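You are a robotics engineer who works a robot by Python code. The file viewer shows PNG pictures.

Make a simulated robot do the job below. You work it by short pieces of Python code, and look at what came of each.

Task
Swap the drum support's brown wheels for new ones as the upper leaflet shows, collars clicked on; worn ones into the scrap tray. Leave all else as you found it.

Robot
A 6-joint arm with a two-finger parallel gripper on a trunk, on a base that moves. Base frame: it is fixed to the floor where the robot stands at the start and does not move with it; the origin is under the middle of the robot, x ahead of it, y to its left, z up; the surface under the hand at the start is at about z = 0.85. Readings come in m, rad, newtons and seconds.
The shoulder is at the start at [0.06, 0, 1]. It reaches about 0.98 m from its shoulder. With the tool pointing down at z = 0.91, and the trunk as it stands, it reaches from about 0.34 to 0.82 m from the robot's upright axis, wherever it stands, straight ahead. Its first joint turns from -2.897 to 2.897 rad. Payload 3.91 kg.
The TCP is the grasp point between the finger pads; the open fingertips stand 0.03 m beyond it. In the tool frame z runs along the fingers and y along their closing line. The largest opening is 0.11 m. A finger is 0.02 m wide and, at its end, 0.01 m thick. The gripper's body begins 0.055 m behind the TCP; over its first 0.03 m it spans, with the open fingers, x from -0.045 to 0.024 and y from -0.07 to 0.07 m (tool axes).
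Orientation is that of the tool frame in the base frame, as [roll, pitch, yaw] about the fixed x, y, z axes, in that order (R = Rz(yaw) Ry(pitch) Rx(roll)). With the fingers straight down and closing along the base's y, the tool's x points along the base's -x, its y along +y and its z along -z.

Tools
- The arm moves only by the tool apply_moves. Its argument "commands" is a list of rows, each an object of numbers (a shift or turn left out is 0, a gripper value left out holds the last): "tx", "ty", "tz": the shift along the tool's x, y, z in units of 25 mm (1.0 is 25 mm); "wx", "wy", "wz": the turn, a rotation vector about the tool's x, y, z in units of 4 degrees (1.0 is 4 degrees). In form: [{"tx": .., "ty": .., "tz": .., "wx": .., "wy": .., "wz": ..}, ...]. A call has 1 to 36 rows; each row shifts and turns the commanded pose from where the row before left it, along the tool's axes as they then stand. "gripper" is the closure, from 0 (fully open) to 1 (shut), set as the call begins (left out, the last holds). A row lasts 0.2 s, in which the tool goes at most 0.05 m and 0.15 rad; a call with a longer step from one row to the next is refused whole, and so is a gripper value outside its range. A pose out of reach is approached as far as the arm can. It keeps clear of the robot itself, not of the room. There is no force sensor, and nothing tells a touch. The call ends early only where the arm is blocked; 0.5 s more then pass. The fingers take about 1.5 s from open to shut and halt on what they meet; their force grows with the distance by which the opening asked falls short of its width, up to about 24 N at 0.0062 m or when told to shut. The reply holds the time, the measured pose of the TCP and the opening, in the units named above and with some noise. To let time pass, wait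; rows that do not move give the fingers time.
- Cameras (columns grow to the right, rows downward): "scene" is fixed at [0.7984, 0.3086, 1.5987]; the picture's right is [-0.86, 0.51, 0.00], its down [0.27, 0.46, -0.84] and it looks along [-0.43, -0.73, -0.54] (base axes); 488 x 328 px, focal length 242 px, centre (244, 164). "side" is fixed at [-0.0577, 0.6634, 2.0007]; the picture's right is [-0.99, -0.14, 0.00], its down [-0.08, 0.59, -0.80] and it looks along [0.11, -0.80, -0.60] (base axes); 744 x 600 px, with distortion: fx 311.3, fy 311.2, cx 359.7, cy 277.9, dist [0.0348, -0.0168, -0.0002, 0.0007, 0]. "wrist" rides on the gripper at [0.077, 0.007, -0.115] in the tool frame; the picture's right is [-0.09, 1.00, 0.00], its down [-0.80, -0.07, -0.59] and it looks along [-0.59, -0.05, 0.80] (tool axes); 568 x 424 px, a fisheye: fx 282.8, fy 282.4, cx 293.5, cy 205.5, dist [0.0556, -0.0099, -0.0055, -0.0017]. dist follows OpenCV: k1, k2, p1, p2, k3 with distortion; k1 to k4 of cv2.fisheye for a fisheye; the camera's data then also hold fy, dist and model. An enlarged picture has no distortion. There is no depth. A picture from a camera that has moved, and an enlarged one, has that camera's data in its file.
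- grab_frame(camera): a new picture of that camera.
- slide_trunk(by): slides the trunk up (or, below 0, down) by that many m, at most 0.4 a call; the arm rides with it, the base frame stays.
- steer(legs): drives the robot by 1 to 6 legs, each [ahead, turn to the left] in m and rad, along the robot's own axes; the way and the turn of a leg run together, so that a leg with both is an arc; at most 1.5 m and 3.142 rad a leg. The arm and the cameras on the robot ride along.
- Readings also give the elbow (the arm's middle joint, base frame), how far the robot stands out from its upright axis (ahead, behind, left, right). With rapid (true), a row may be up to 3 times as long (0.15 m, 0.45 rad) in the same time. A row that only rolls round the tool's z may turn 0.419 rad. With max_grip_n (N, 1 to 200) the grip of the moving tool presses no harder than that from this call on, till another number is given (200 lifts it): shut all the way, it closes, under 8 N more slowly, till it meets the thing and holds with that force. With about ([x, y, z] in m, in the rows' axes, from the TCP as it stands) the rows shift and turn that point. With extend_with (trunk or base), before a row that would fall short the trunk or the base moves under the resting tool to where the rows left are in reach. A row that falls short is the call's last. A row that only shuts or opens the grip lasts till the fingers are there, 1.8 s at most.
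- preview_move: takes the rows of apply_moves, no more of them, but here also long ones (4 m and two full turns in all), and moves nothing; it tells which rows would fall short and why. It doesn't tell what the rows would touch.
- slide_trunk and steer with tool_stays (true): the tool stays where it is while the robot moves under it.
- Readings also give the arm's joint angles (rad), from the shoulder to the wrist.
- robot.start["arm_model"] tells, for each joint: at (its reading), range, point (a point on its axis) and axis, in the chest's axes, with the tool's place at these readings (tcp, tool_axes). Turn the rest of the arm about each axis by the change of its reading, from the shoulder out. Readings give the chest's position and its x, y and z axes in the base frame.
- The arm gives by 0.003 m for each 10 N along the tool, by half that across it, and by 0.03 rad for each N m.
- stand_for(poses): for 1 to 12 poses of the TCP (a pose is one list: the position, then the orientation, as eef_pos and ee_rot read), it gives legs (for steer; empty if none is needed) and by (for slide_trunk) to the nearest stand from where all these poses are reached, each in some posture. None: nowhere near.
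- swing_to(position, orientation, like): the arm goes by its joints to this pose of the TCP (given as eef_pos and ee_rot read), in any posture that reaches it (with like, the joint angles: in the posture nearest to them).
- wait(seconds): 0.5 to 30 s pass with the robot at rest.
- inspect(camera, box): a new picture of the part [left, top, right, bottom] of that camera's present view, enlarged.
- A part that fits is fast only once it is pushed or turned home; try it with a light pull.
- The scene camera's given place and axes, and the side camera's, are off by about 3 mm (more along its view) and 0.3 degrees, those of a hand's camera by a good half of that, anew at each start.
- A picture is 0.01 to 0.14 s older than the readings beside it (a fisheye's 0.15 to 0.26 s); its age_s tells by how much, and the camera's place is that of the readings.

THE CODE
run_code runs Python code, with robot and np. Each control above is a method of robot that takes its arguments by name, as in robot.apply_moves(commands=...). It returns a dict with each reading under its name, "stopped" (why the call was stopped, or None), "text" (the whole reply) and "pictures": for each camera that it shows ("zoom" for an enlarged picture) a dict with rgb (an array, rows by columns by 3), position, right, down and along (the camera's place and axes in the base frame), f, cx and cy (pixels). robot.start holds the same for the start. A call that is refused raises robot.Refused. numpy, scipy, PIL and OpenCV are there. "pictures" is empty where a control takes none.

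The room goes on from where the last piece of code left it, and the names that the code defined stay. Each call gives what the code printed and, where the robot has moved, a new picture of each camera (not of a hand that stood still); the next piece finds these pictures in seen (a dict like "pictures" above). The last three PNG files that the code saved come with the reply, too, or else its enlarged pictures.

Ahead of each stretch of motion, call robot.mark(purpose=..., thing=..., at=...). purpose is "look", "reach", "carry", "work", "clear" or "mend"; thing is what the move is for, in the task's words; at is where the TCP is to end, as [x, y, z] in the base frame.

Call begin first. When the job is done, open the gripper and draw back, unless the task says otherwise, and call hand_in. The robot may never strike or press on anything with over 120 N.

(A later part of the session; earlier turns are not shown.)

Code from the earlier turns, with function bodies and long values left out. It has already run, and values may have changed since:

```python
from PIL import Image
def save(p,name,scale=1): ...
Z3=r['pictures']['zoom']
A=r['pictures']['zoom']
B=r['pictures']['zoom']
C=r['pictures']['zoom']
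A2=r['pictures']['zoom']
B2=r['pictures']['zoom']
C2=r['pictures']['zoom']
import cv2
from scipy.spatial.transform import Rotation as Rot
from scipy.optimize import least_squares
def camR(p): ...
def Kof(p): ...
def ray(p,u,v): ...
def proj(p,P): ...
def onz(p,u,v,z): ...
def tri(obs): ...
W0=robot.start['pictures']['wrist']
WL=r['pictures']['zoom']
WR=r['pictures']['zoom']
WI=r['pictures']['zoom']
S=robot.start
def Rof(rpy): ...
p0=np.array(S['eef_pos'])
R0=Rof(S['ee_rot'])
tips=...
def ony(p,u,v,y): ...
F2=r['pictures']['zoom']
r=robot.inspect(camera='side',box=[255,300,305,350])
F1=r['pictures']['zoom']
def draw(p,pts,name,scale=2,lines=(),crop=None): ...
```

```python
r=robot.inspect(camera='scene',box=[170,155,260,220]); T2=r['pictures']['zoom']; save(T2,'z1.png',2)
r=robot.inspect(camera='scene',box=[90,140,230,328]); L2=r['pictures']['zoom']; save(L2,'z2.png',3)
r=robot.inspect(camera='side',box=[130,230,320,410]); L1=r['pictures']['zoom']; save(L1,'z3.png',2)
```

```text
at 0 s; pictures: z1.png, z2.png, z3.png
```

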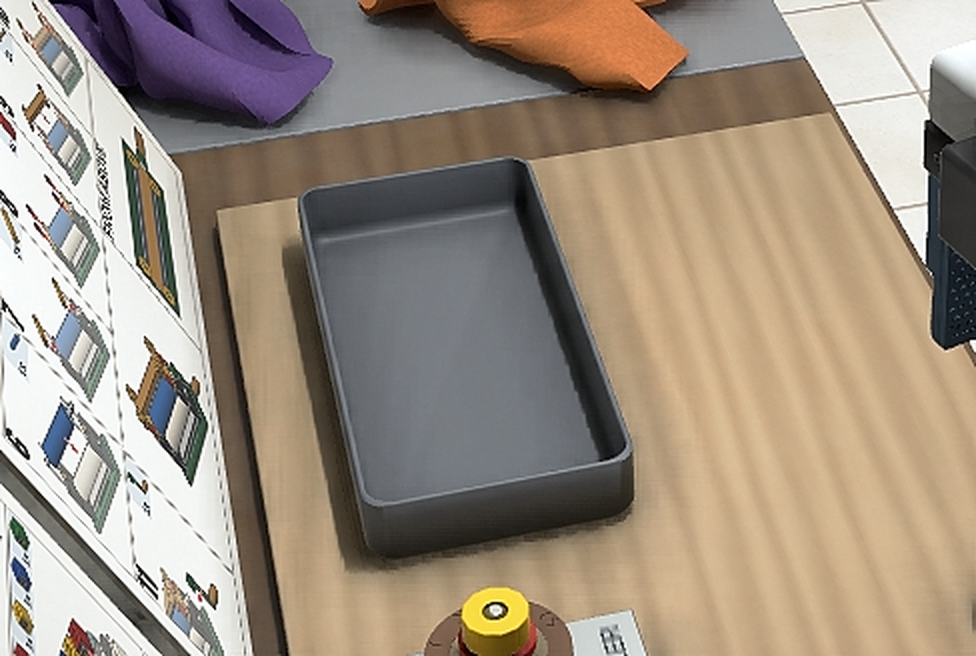

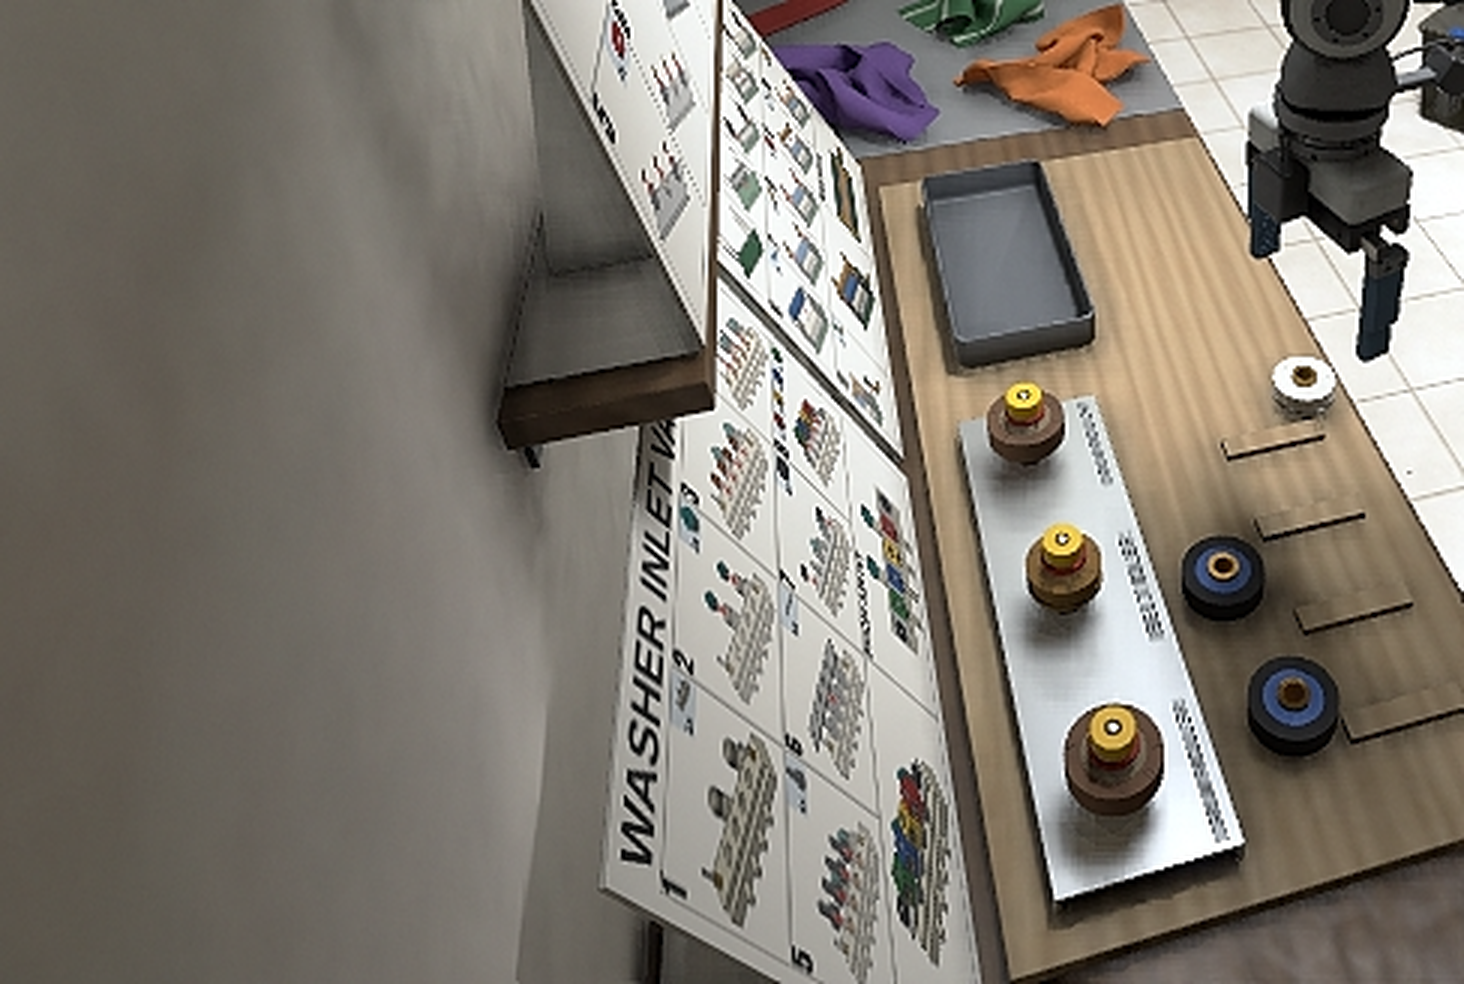

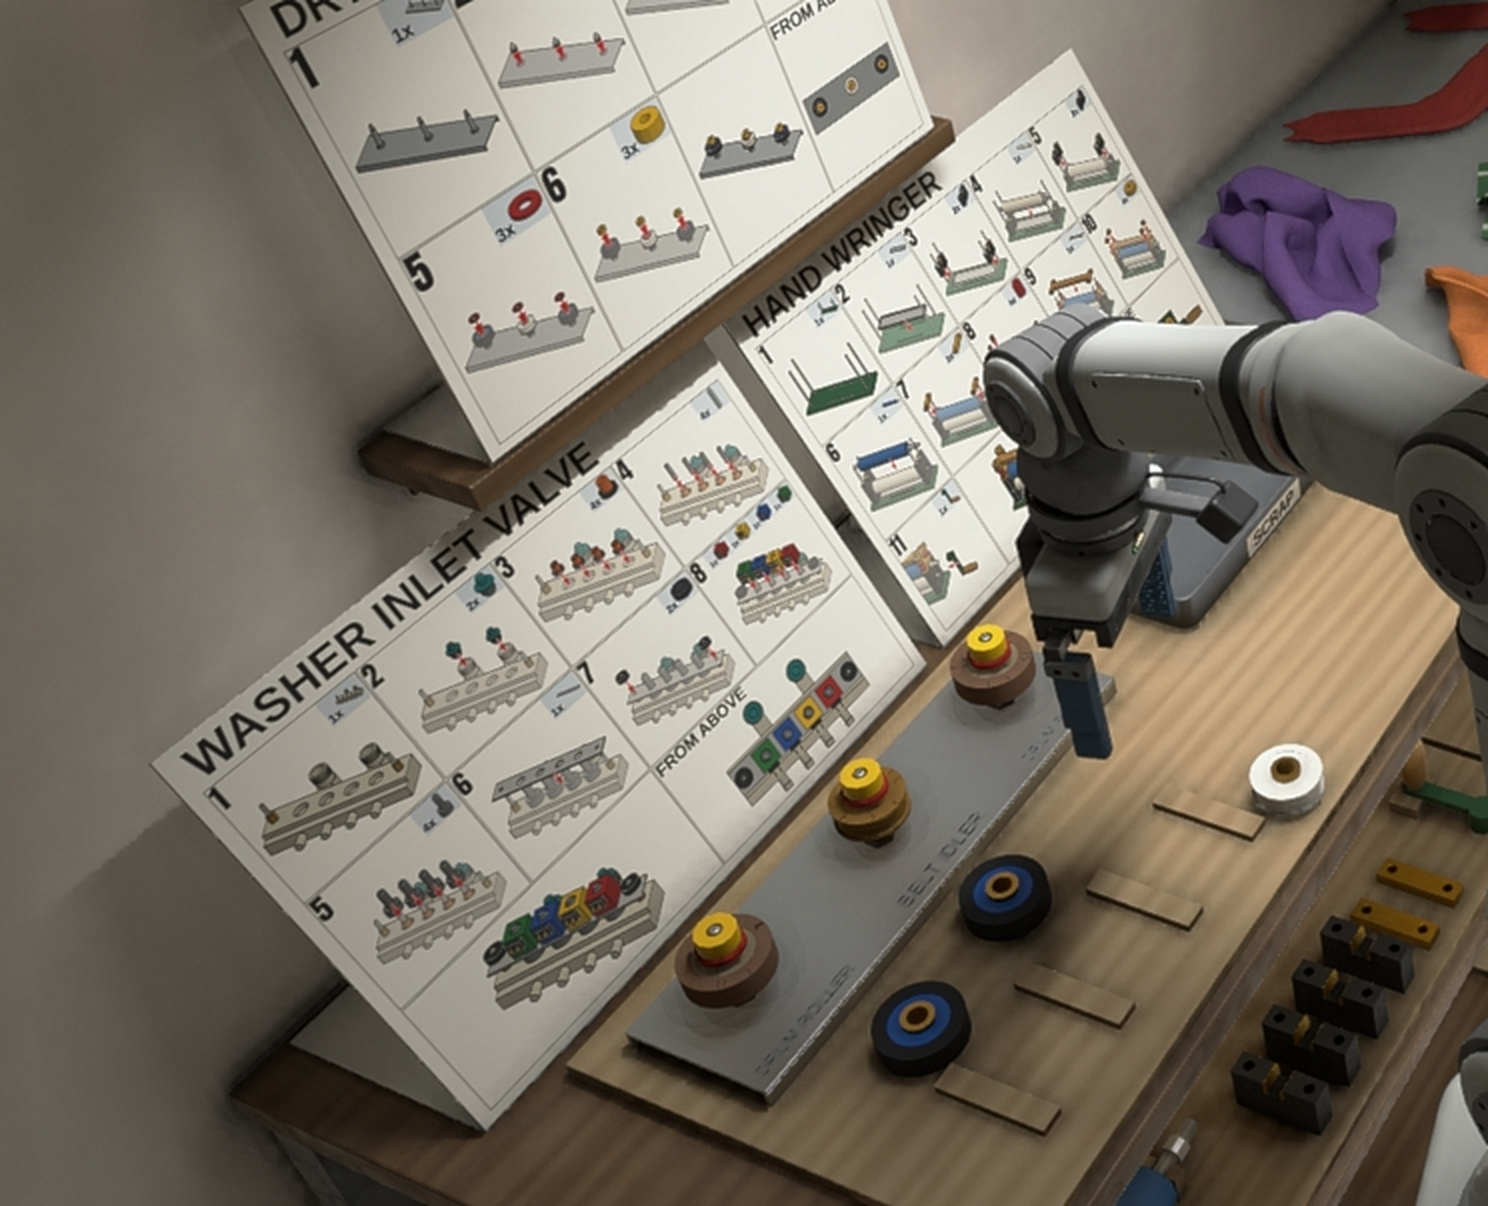

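```python
a=np.array([0.6148,-0.0638]);c=np.array([0.5474,-0.326]);mid=(a+c)/2
ev=(a-c)/np.linalg.norm(a-c); eu=np.array([ev[1],-ev[0]]); yaw=np.arctan2(eu[1],eu[0]); print(np.degrees(yaw),eu,ev)
def loc(P): return np.array([(P[:2]-mid)@eu,(P[:2]-mid)@ev,P[2]])
for n,o in dict(shelf=[(L1,475/2,484/2),(L2,712/3,374/3)],leaf_top=[(L1,151/2,764/2),(L2,599/3,888/3)],leaf_bot=[(L1,926/2,664/2),(L2,908/3,478/3)]).items():
    X,e=tri(o);print(n,X,e,loc(X))
for z in (0.885,0.89):
  for uv in [(300,190),(524,156),(636,455),(368,508)]:
    X=onz(T2,uv[0]/2,uv[1]/2,z);print(z,X,loc(X))
print(tri([(T2,626/2,457/2),(F1,1045/2,462/2)]), tri([(T2,628/2,515/2),(F1,1062/2,570/2)]))
for uv in [(1155,805),(1253,840),(1265,815),(1088,890),(1190,928),(1015,985),(1122,1025),(935,1085),(1048,1132),(568,1068)]:
    X=onz(L1,uv[0]/2,uv[1]/2,0.857);print(X,loc(X))
for X in ([0.4789,-0.1599,0.88],[0.4926,-0.0575,.88],[0.3214,-0.2839,.88]): print(loc(np.array(X)))
```

```text
-14.41608808074821 [ 0.9685 -0.249 ] [0.249  0.9685]
shelf [ 0.76   -0.1807  1.1784] [0.0016, 0.0016] [0.1698 0.0583 1.1784]
leaf_top [0.8547 0.0032 1.1243] [0.0025, 0.0025] [0.2157 0.26   1.1243]
leaf_bot [ 0.6289 -0.3722  0.8497] [0.0023, 0.0023] [ 0.0904 -0.1599  0.8497]
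0.885 [ 0.4859 -0.7025  0.885 ] [ 0.0341 -0.5153  0.885 ]
0.885 [ 0.3735 -0.6722  0.885 ] [-0.0823 -0.514   0.885 ]
0.885 [ 0.4334 -0.4327  0.885 ] [-0.0838 -0.2671  0.885 ]
0.885 [ 0.5486 -0.461   0.885 ] [ 0.0348 -0.2658  0.885 ]
0.89 [ 0.4881 -0.6954  0.89  ] [ 0.0345 -0.5079  0.89  ]
0.89 [ 0.3764 -0.6653  0.89  ] [-0.0811 -0.5066  0.89  ]
0.89 [ 0.436  -0.4275  0.89  ] [-0.0827 -0.2614  0.89  ]
0.89 [ 0.5504 -0.4556  0.89  ] [ 0.0351 -0.2601  0.89  ]
(array([ 0.4379, -0.4323,  0.8842]), [0.0015, 0.0015]) (array([ 0.4385, -0.4322,  0.8514]), [0.0008, 0.0008])
[ 0.4099 -0.2551  0.857 ] [-0.1509 -0.101   0.857 ]
[ 0.3333 -0.2345  0.857 ] [-0.2302 -0.1001  0.857 ]
[ 0.3312 -0.2569  0.857 ] [-0.2266 -0.1223  0.857 ]
[ 0.4311 -0.1785  0.857 ] [-0.1494 -0.0215  0.857 ]
[ 0.3538 -0.1581  0.857 ] [-0.2293 -0.0209  0.857 ]
[ 0.4516 -0.1001  0.857 ] [-0.149   0.0596  0.857 ]
[ 0.3737 -0.0808  0.857 ] [-0.2293  0.0589  0.857 ]
[ 0.4734 -0.0242  0.857 ] [-0.1468  0.1386  0.857 ]
[ 0.3931 -0.003   0.857 ] [-0.2298  0.1391  0.857 ]
[ 0.7033 -0.0046  0.857 ] [0.071  0.2147 0.857 ]
[-0.1077  0.0085  0.88  ]
[-0.1199  0.111   0.88  ]
[-0.2294 -0.1509  0.88  ]
at 0 s; pictures: none, as the robot has not moved
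```

```python
from scipy.spatial.transform import Slerp
def Rdown(y): return Rot.from_euler('z',y).as_matrix()@np.diag([-1.,1,-1])
def W(u,v,z): q=mid+u*eu+v*ev; return np.array([q[0],q[1],z])
class St: pass
st=St(); st.P=np.array([0.38,-0.1995,1.0797]); st.R=Rdown(0.0); st.last=None
def plan(P0,R0_,pts,R1=None,v=0.2,rad=0.03,acc=0.5,rot_span=(0,1)):
    pts=[np.array(P0,float)]+[np.array(q,float) for q in pts]
    n=len(pts)-1
    vs=list(v) if np.ndim(v) else [v]*n
    rs=list(rad) if np.ndim(rad) else [rad]*(n-1)
    X=[pts[0]];V=[vs[0]];cur=pts[0]
    def line(a,b,vv):
        k=max(1,int(np.linalg.norm(b-a)/0.0005))
        for t in np.linspace(0,1,k+1)[1:]: X.append(a+(b-a)*t);V.append(vv)
    for i in range(1,n):
        d0=pts[i]-pts[i-1];d1=pts[i+1]-pts[i];l0=np.linalg.norm(d0);l1=np.linalg.norm(d1)
        r0=min(rs[i-1],np.linalg.norm(pts[i]-cur)); r1=min(rs[i-1],l1*(0.5 if i<n-1 else 1))
        a=pts[i]-d0/l0*r0;b=pts[i]+d1/l1*r1
        if np.linalg.norm(a-cur)>1e-6: line(cur,a,vs[i-1])
        if r0>1e-6:
            for t in np.linspace(0,1,60)[1:]:
                X.append((1-t)**2*a+2*t*(1-t)*pts[i]+t*t*b);V.append(min(0.14,max(vs[i-1],vs[i])) if d0@d1/l0/l1<0.7 else max(vs[i-1],vs[i]))
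        cur=b
    if np.linalg.norm(pts[-1]-cur)>1e-6: line(cur,pts[-1],vs[-1])
    X=np.array(X);V=np.array(V,float);ds=np.linalg.norm(np.diff(X,axis=0),axis=1)
    V[0]=V[-1]=0.01
    for i in range(1,len(V)): V[i]=min(V[i],np.sqrt(V[i-1]**2+2*acc*ds[i-1]))
    for i in range(len(V)-2,-1,-1): V[i]=min(V[i],np.sqrt(V[i+1]**2+2*acc*ds[i]))
    T=np.r_[0,np.cumsum(2*ds/(V[1:]+V[:-1]))]; s=np.r_[0,np.cumsum(ds)]
    if R1 is None: R1=R0_
    rv=Rot.from_matrix(R0_.T@R1).as_rotvec()
    N=max(1,int(np.ceil(T[-1]/0.2)))
    while True:
        tt=np.linspace(0,T[-1],N+1)
        Q=np.array([np.interp(tt,T,X[:,k]) for k in range(3)]).T
        f=np.clip((np.interp(tt,T,s)/s[-1]-rot_span[0])/(rot_span[1]-rot_span[0]),0,1)
        if np.max(np.diff(f))*np.linalg.norm(rv)<0.14: break
        N+=1
    rows=[]
    for i in range(N):
        Ri=R0_@Rot.from_rotvec(rv*f[i]).as_matrix()
        d=Ri.T@(Q[i+1]-Q[i])/0.025; w=np.degrees(rv*(f[i+1]-f[i]))/4
        rows.append(dict(tx=float(d[0]),ty=float(d[1]),tz=float(d[2]),wx=float(w[0]),wy=float(w[1]),wz=float(w[2])))
    return rows,Q,R1
def report(r):
    st.last=r; P=np.array(r['eef_pos']); Rm=Rof(r['ee_rot'])
    print('t %.1f'%r['time_s'],'pos',P,'err mm',np.round((P-st.P)*1e3,1),'rot err mrad',np.round(Rot.from_matrix(Rm@st.R.T).as_rotvec()*1e3,1),'w',r['gripper_width'],'stopped',r['stopped'],'chest z',r['chest position'][2])
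def go(pts,R1=None,width=None,grip=None,hold=0,**k):
    kw={}
    if grip is not None: kw['max_grip_n']=grip
    rows,Q,R1=plan(st.P,st.R,pts,R1,**k)
    rows+= [dict(tx=0.)]*hold
    if width is not None: rows[0]=dict(rows[0],gripper=float(np.clip(1-width/0.11,0,1)))
    r=robot.apply_moves(commands=rows,**kw)
    st.P=Q[-1].copy();st.R=R1; report(r); return r
def fingers(width,grip=None):
    kw={}
    if grip is not None: kw['max_grip_n']=grip
    r=robot.apply_moves(commands=[dict(gripper=float(np.clip(1-width/0.11,0,1)))],**kw); report(r); return r
RD=Rdown(yaw)
tgt=np.array([0.6148,-0.0638,0.995])
rows,Q,_=plan(st.P,st.R,[tgt+[0,0,0.03],tgt],RD,rad=0.04); print(Q)
print(robot.preview_move(commands=rows)['text'])
robot.mark(purpose='reach',thing='left collar',at=[0.6148,-0.0638,0.95])
r=go([tgt+[0,0,0.03],tgt],RD,width=0.05,rad=0.04,rot_span=(0,0.9)); print(r['text'])
```

```text
[[ 0.38   -0.1995  1.0797]
 [ 0.3895 -0.194   1.0775]
 [ 0.4148 -0.1794  1.0716]
 [ 0.4475 -0.1605  1.064 ]
 [ 0.4802 -0.1416  1.0564]
 [ 0.5129 -0.1227  1.0487]
 [ 0.5457 -0.1038  1.0411]
 [ 0.577  -0.0856  1.0338]
 [ 0.5994 -0.0727  1.0254]
 [ 0.6135 -0.0646  1.0061]
 [ 0.6148 -0.0638  0.995 ]]
every row is in reach
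Traceback (most recent call last):
  File "code10", line 66, in <module>
    r=go([tgt+[0,0,0.03],tgt],RD,width=0.05,rad=0.04,rot_span=(0,0.9)); print(r['text'])
  File "code10", line 55, in go
    r=robot.apply_moves(commands=rows,**kw)
Refused: a row must be an object with the names that the interface gives
at 0 s; pictures: scene, wrist, side
```

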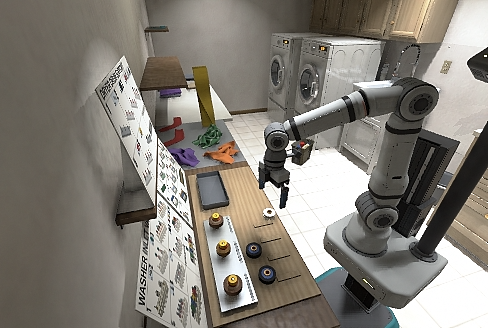

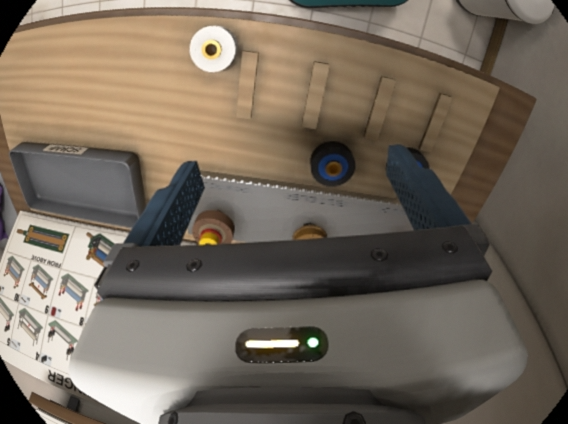

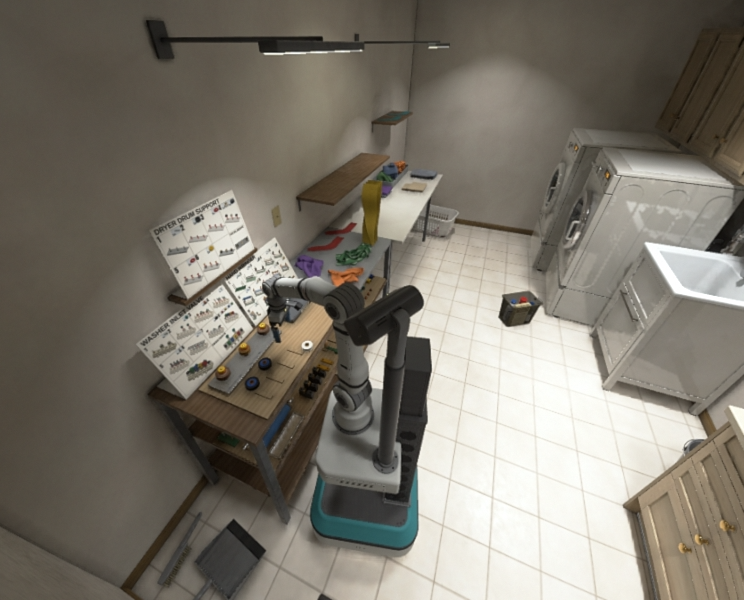

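```python
W0a=robot.inspect(camera='wrist',box=[295,125,375,200])['pictures']['zoom']
W0b=robot.inspect(camera='wrist',box=[290,50,400,150])['pictures']['zoom']
W0c=robot.inspect(camera='wrist',box=[165,150,255,250])['pictures']['zoom']
W0d=robot.inspect(camera='wrist',box=[365,130,445,200])['pictures']['zoom']
def go(pts,R1=None,width=None,grip=None,hold=0,**k):
    kw={}
    if grip is not None: kw['max_grip_n']=grip
    rows,Q,R1=plan(st.P,st.R,pts,R1,**k)
    rows+= [dict(tx=0.)]*hold
    if width is not None: kw['gripper']=float(np.clip(1-width/0.11,0,1))
    r=robot.apply_moves(commands=rows,**kw)
    st.P=Q[-1].copy();st.R=R1; report(r); return r
def fingers(width,grip=None):
    kw={}
    if grip is not None: kw['max_grip_n']=grip
    r=robot.apply_moves(commands=[dict(tx=0.)],gripper=float(np.clip(1-width/0.11,0,1)),**kw); report(r); return r
robot.mark(purpose='reach',thing='left collar',at=[0.6148,-0.0638,0.95])
r=go([tgt+[0,0,0.03],tgt],RD,width=0.05,rad=0.04,rot_span=(0,0.9)); print(r['text'])
for i in range(3):
    g=robot.grab_frame(camera='wrist'); print(g['text']); print({k:v for k,v in g['pictures']['wrist'].items() if k in('position','right','along','age_s')})
```

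```text
t 2.5 pos [ 0.6149 -0.0639  0.9944] err mm [ 0.1 -0.1 -0.6] rot err mrad [-0.6  0.1  0. ] w 0.0495 stopped None chest z 0.9988
time_s: 2.5
eef_pos: [0.6149, -0.0639, 0.9944]
ee_rot: [-3.141, 0.0, 2.89]
gripper_width: 0.0495
joint angles: [0.115, 0.468, 0.0, 1.593, 0.0, 1.08, 0.136]
elbow: [0.2745, -0.0252, 1.3398]
joints allow a turn about the tool's z of: [2.793, -3.142]
trunk travel left (down, up): [-0.425, 0.185]
robot x, y, heading: [0.0022, -0.0024, 0.005]
stands out: [0.663, 0.26, 0.263, 0.263]
chest position: [-0.0005, -0.0, 0.9988]
chest axes: [[1.0, 0.0, -0.0002], [0.0, 1.0, -0.0001], [0.0002, 0.0001, 1.0]]
taken
{'position': array([ 0.5423, -0.0368,  1.1085]), 'right': array([ 0.3327,  0.943 , -0.0004]), 'along': array([ 0.5606, -0.1981, -0.8041]), 'age_s': 0.252}
taken
{'position': array([ 0.5423, -0.0368,  1.1085]), 'right': array([ 0.3327,  0.943 , -0.0004]), 'along': array([ 0.5606, -0.1981, -0.8041]), 'age_s': 0.252}
taken
{'position': array([ 0.5423, -0.0368,  1.1085]), 'right': array([ 0.3327,  0.943 , -0.0004]), 'along': array([ 0.5606, -0.1981, -0.8041]), 'age_s': 0.252}
at 2 s; pictures: scene, wrist, side, 025_zoom.png, 026_zoom.png, 027_zoom.png
```

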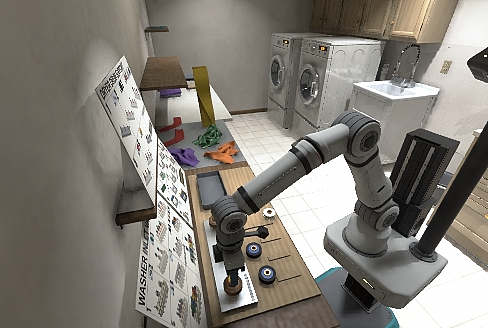

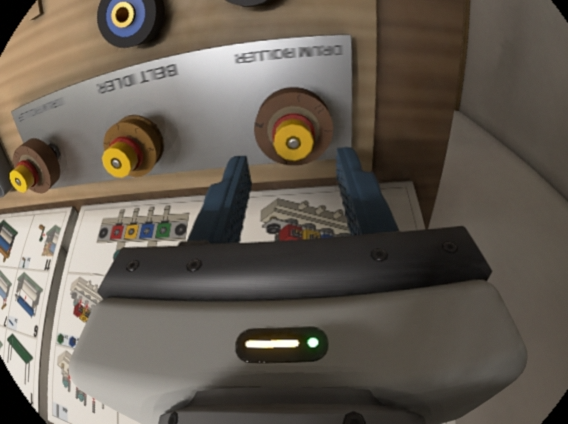

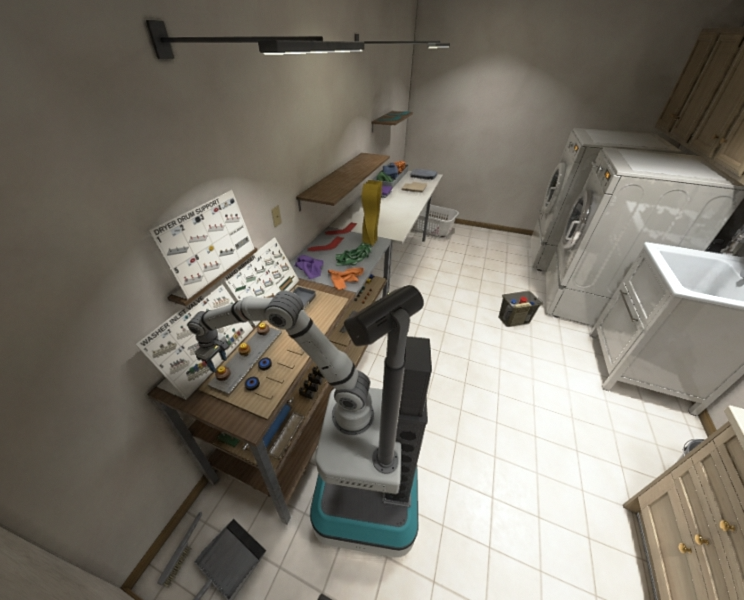

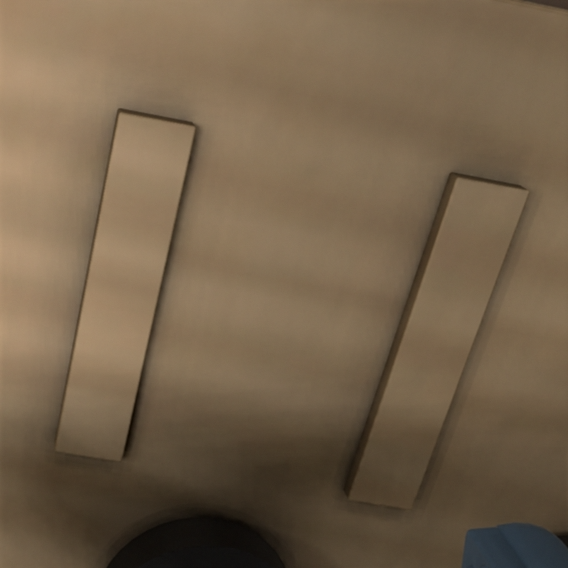

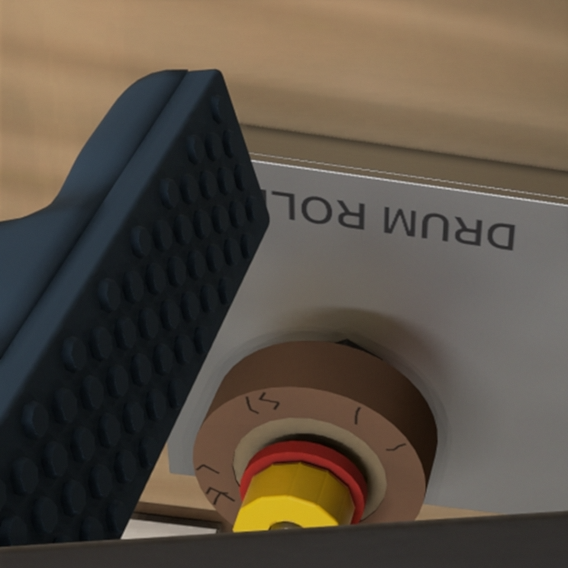

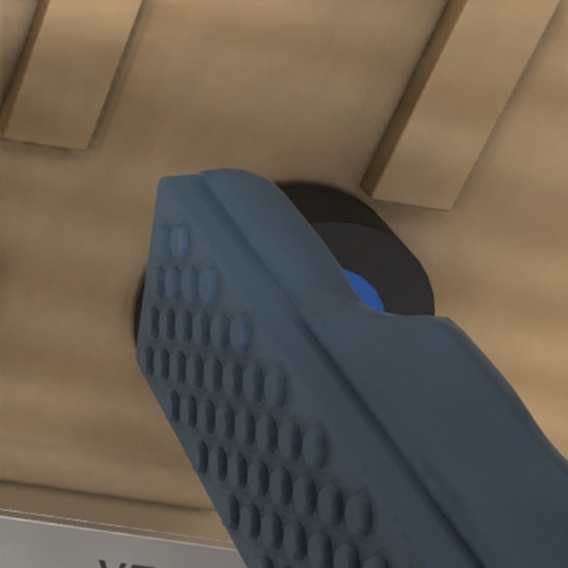

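```python
def zoom(cam,box): return robot.inspect(camera=cam,box=[int(round(b)) for b in box])['pictures']['zoom']
W1a=zoom('wrist',[248,80,338,170]); save(W1a,'z1.png',2)
W1f=zoom('wrist',[215,110,375,220]); save(W1f,'z2.png',2)
W1b=zoom('wrist',[92,105,172,185]); save(W1b,'z3.png',2)
W1n=zoom('wrist',[92,0,172,55]); W1c=zoom('wrist',[2,130,72,200])
print({k:v for k,v in W1a.items() if k!='rgb'})
P1=np.array(st.last['eef_pos']);R1m=Rof(st.last['ee_rot'])
```

```text
{'position': array([ 0.5423, -0.0368,  1.1085]), 'right': array([ 0.3327,  0.943 , -0.0004]), 'down': array([ 0.7583, -0.2673,  0.5945]), 'along': array([ 0.5606, -0.1981, -0.8041]), 'f': 1632.0, 'cx': 286.7, 'cy': 774.2, 'age_s': 0.252}
at 2 s; pictures: z1.png, z2.png, z3.png
```

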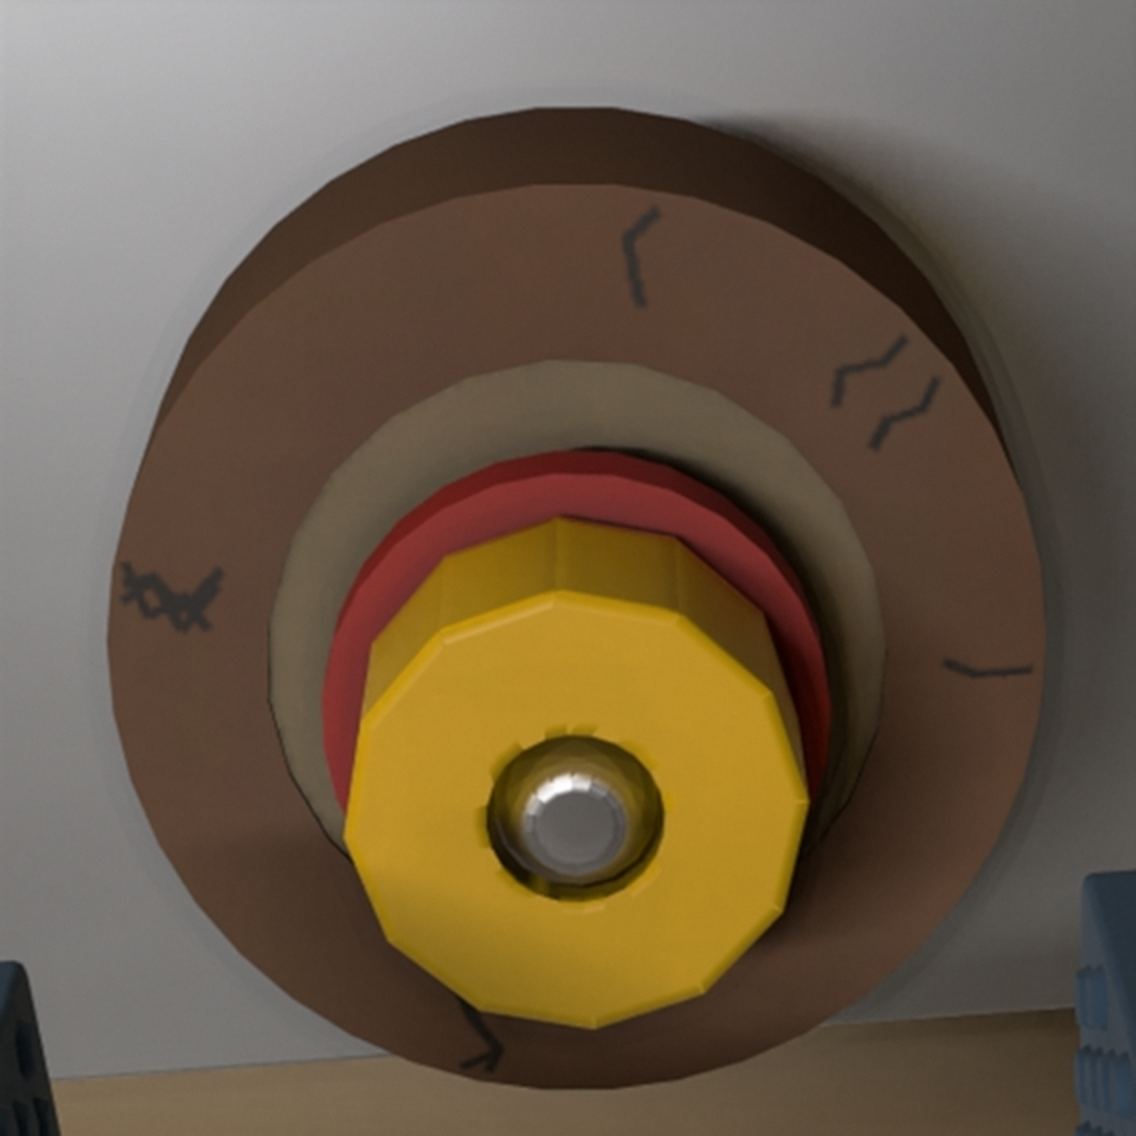

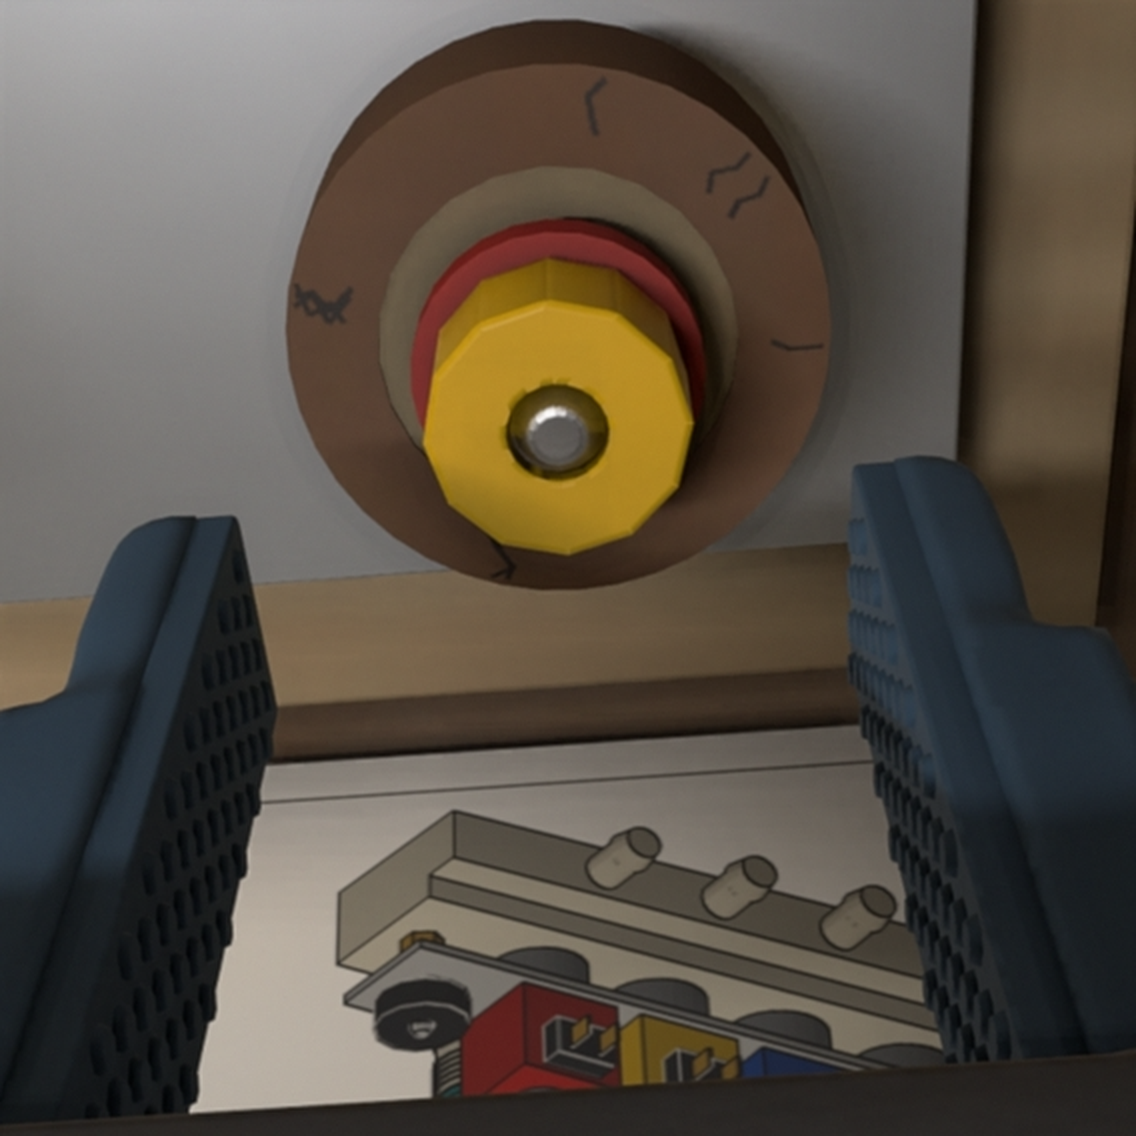

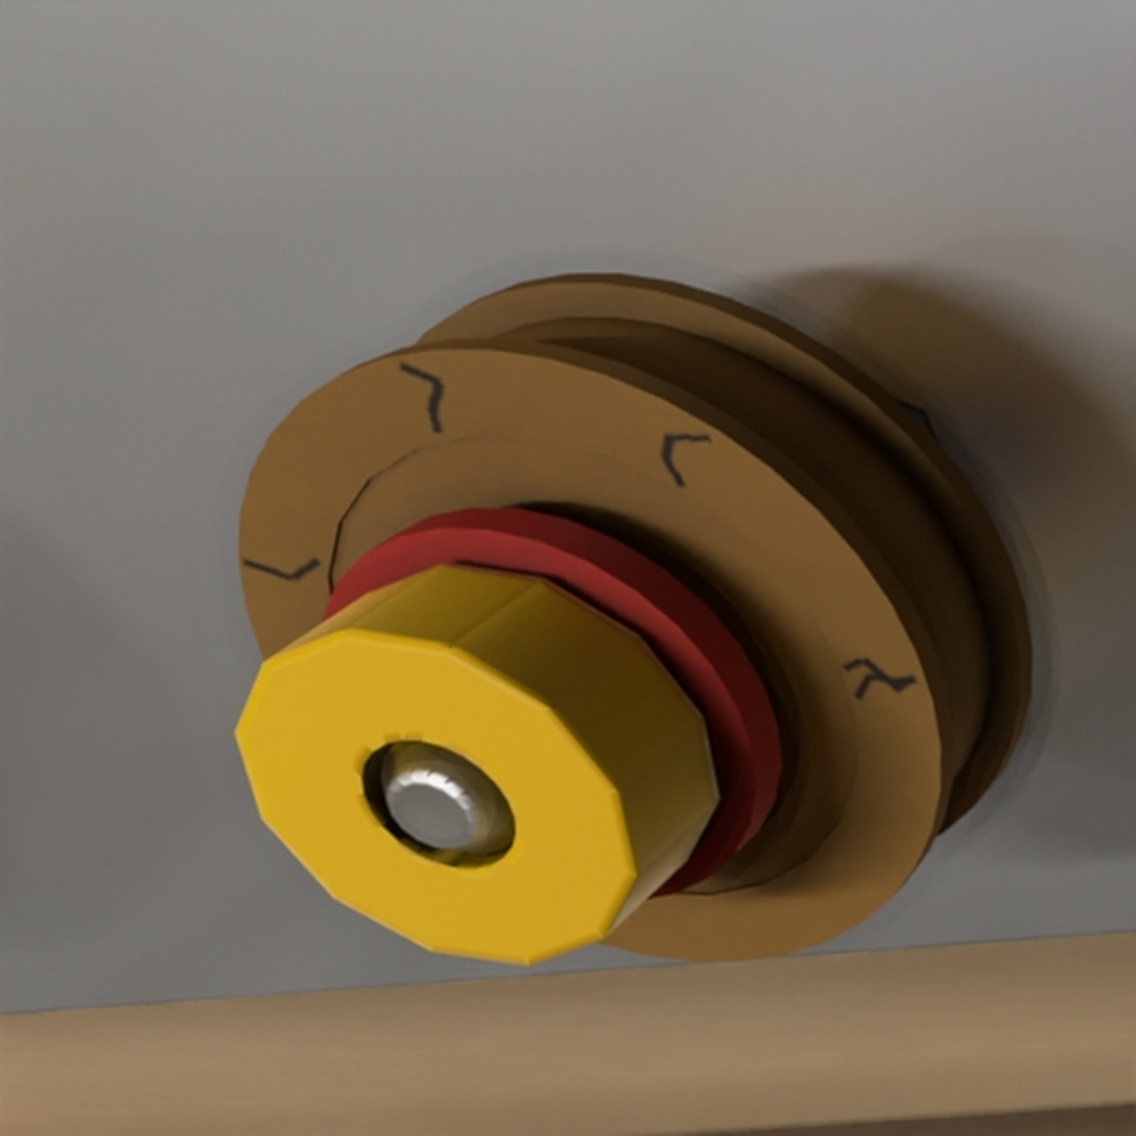

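```python
from scipy.ndimage import map_coordinates, gaussian_filter
def circ(c,r,a=None):
    if a is None: a=np.linspace(0,2*np.pi,73)
    return np.c_[c[0]+r*np.cos(a),c[1]+r*np.sin(a),np.full(len(a),c[2])]
def edges(p,c,r,arcs=((0,360),),k=6,n=120,sig=0.8,chan=None):
    img=p['rgb'].astype(float)
    if chan is not None: img=(img@np.array(chan,float))[...,None]
    img=gaussian_filter(img,(sig,sig,0))
    a=np.radians(np.concatenate([np.linspace(a0,a1,max(4,int(n*(a1-a0)/360)),endpoint=False) for a0,a1 in arcs]))+yaw
    q=proj(p,circ(c,r,a)); t=proj(p,circ(c,r,a+0.01))-q; t/=np.linalg.norm(t,axis=1)[:,None]
    nn=np.c_[t[:,1],-t[:,0]]; nn*=np.sign(np.sum(nn*(q-proj(p,c)),1))[:,None]
    s=np.arange(-k,k+.01,0.25); out=[]
    H,Wd=img.shape[:2]
    for qi,ni in zip(q,nn):
        if not(k<qi[0]<Wd-k and k<qi[1]<H-k): continue
        xs=qi[0]+s*ni[0];ys=qi[1]+s*ni[1]
        prof=np.stack([map_coordinates(img[...,j],[ys,xs],order=1) for j in range(img.shape[2])],1)
        g=np.gradient(prof,axis=0); g=np.linalg.norm(g,axis=1) if chan is None else g[:,0].clip(0)
        g=gaussian_filter(g,2); i=np.argmax(g)
        if i in(0,len(s)-1) or g[i]<0.25: continue
        d=0.5*(g[i-1]-g[i+1])/(g[i-1]-2*g[i]+g[i+1]-1e-9)
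        out.append(qi+(s[i]+d*0.25)*ni)
    return np.array(out)
def fitc(p,c,r,arcs=((0,360),),ks=(8,4,3),fixr=False,**kw):
    c=np.array(c,float)
    for k in ks:
        E=edges(p,c,r,arcs,k,**kw); X=np.array([onz(p,u,v,c[2])[:2] for u,v in E])
        sc=np.linalg.norm(c-np.array(p['position']))/p['f']
        f=lambda x:(np.linalg.norm(X-x[:2],axis=1)-(r if fixr else x[2]))/sc
        s=least_squares(f,[c[0],c[1],r],loss='soft_l1' if k==ks[0] else 'cauchy',f_scale=1.0,x_scale=1e-3)
        c[:2]=s.x[:2]
        if not fixr: r=s.x[2]
    return c,r,float(np.median(np.abs(f(s.x)))),len(E)
def fit_px(p,uv,z,r,**kw):
    c,r,e,n=fitc(p,onz(p,uv[0],uv[1],z),r,**kw); return c,r,round(e,2),n
res={}
res['A_w1']=fit_px(W1a,(576/2,812/2),0.936,0.0135); 
res['Abore_w1']=fit_px(W1a,(576/2,817/2),0.936,0.0052)
res['Awheel_w1']=fit_px(W1a,(576/2,660/2),0.911,0.031,ks=(20,8,3))
res['B_w1']=fit_px(W1b,(436/2,800/2),0.936,0.0135)
res['A_side']=fit_px(A,(318,251),0.936,0.0135,arcs=((-120,60),))
res['A_scene']=fit_px(A2,(339/2,254/2),0.936,0.0135,ks=(4,3))
res['B_side']=fit_px(B,(304,270),0.936,0.0135,ks=(4,3))
res['B_scene']=fit_px(B2,(282/2,241/2),0.936,0.0135,ks=(4,3))
for k,v in res.items(): print(k,v)
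draw(W1a,[],'z1.png',2,[circ(*res[k][:2]) for k in('A_w1','Abore_w1','Awheel_w1')])
save(W1n,'z2.png',2); save(W0a,'z3.png',2)
```

```text
A_w1 (array([ 0.6143, -0.0622,  0.936 ]), np.float64(0.012879218816307582), 0.76, 111)
Abore_w1 (array([ 0.6143, -0.0622,  0.936 ]), np.float64(0.0050182078587925755), 0.11, 120)
Awheel_w1 (array([ 0.6145, -0.0622,  0.911 ]), np.float64(0.03045297239263705), 0.64, 74)
B_w1 (array([ 0.5794, -0.1941,  0.936 ]), np.float64(0.012845217010600894), 0.66, 118)
A_side (array([ 0.6145, -0.0608,  0.936 ]), np.float64(0.012588653657838825), 0.32, 59)
A_scene (array([ 0.6143, -0.0668,  0.936 ]), np.float64(0.012596842867145528), 0.21, 104)
B_side (array([ 0.58  , -0.1916,  0.936 ]), np.float64(0.012752531099696134), 0.31, 119)
B_scene (array([ 0.5807, -0.1977,  0.936 ]), np.float64(0.012673023211264827), 0.19, 118)
at 2 s; pictures: z1.png, z2.png, z3.png
```

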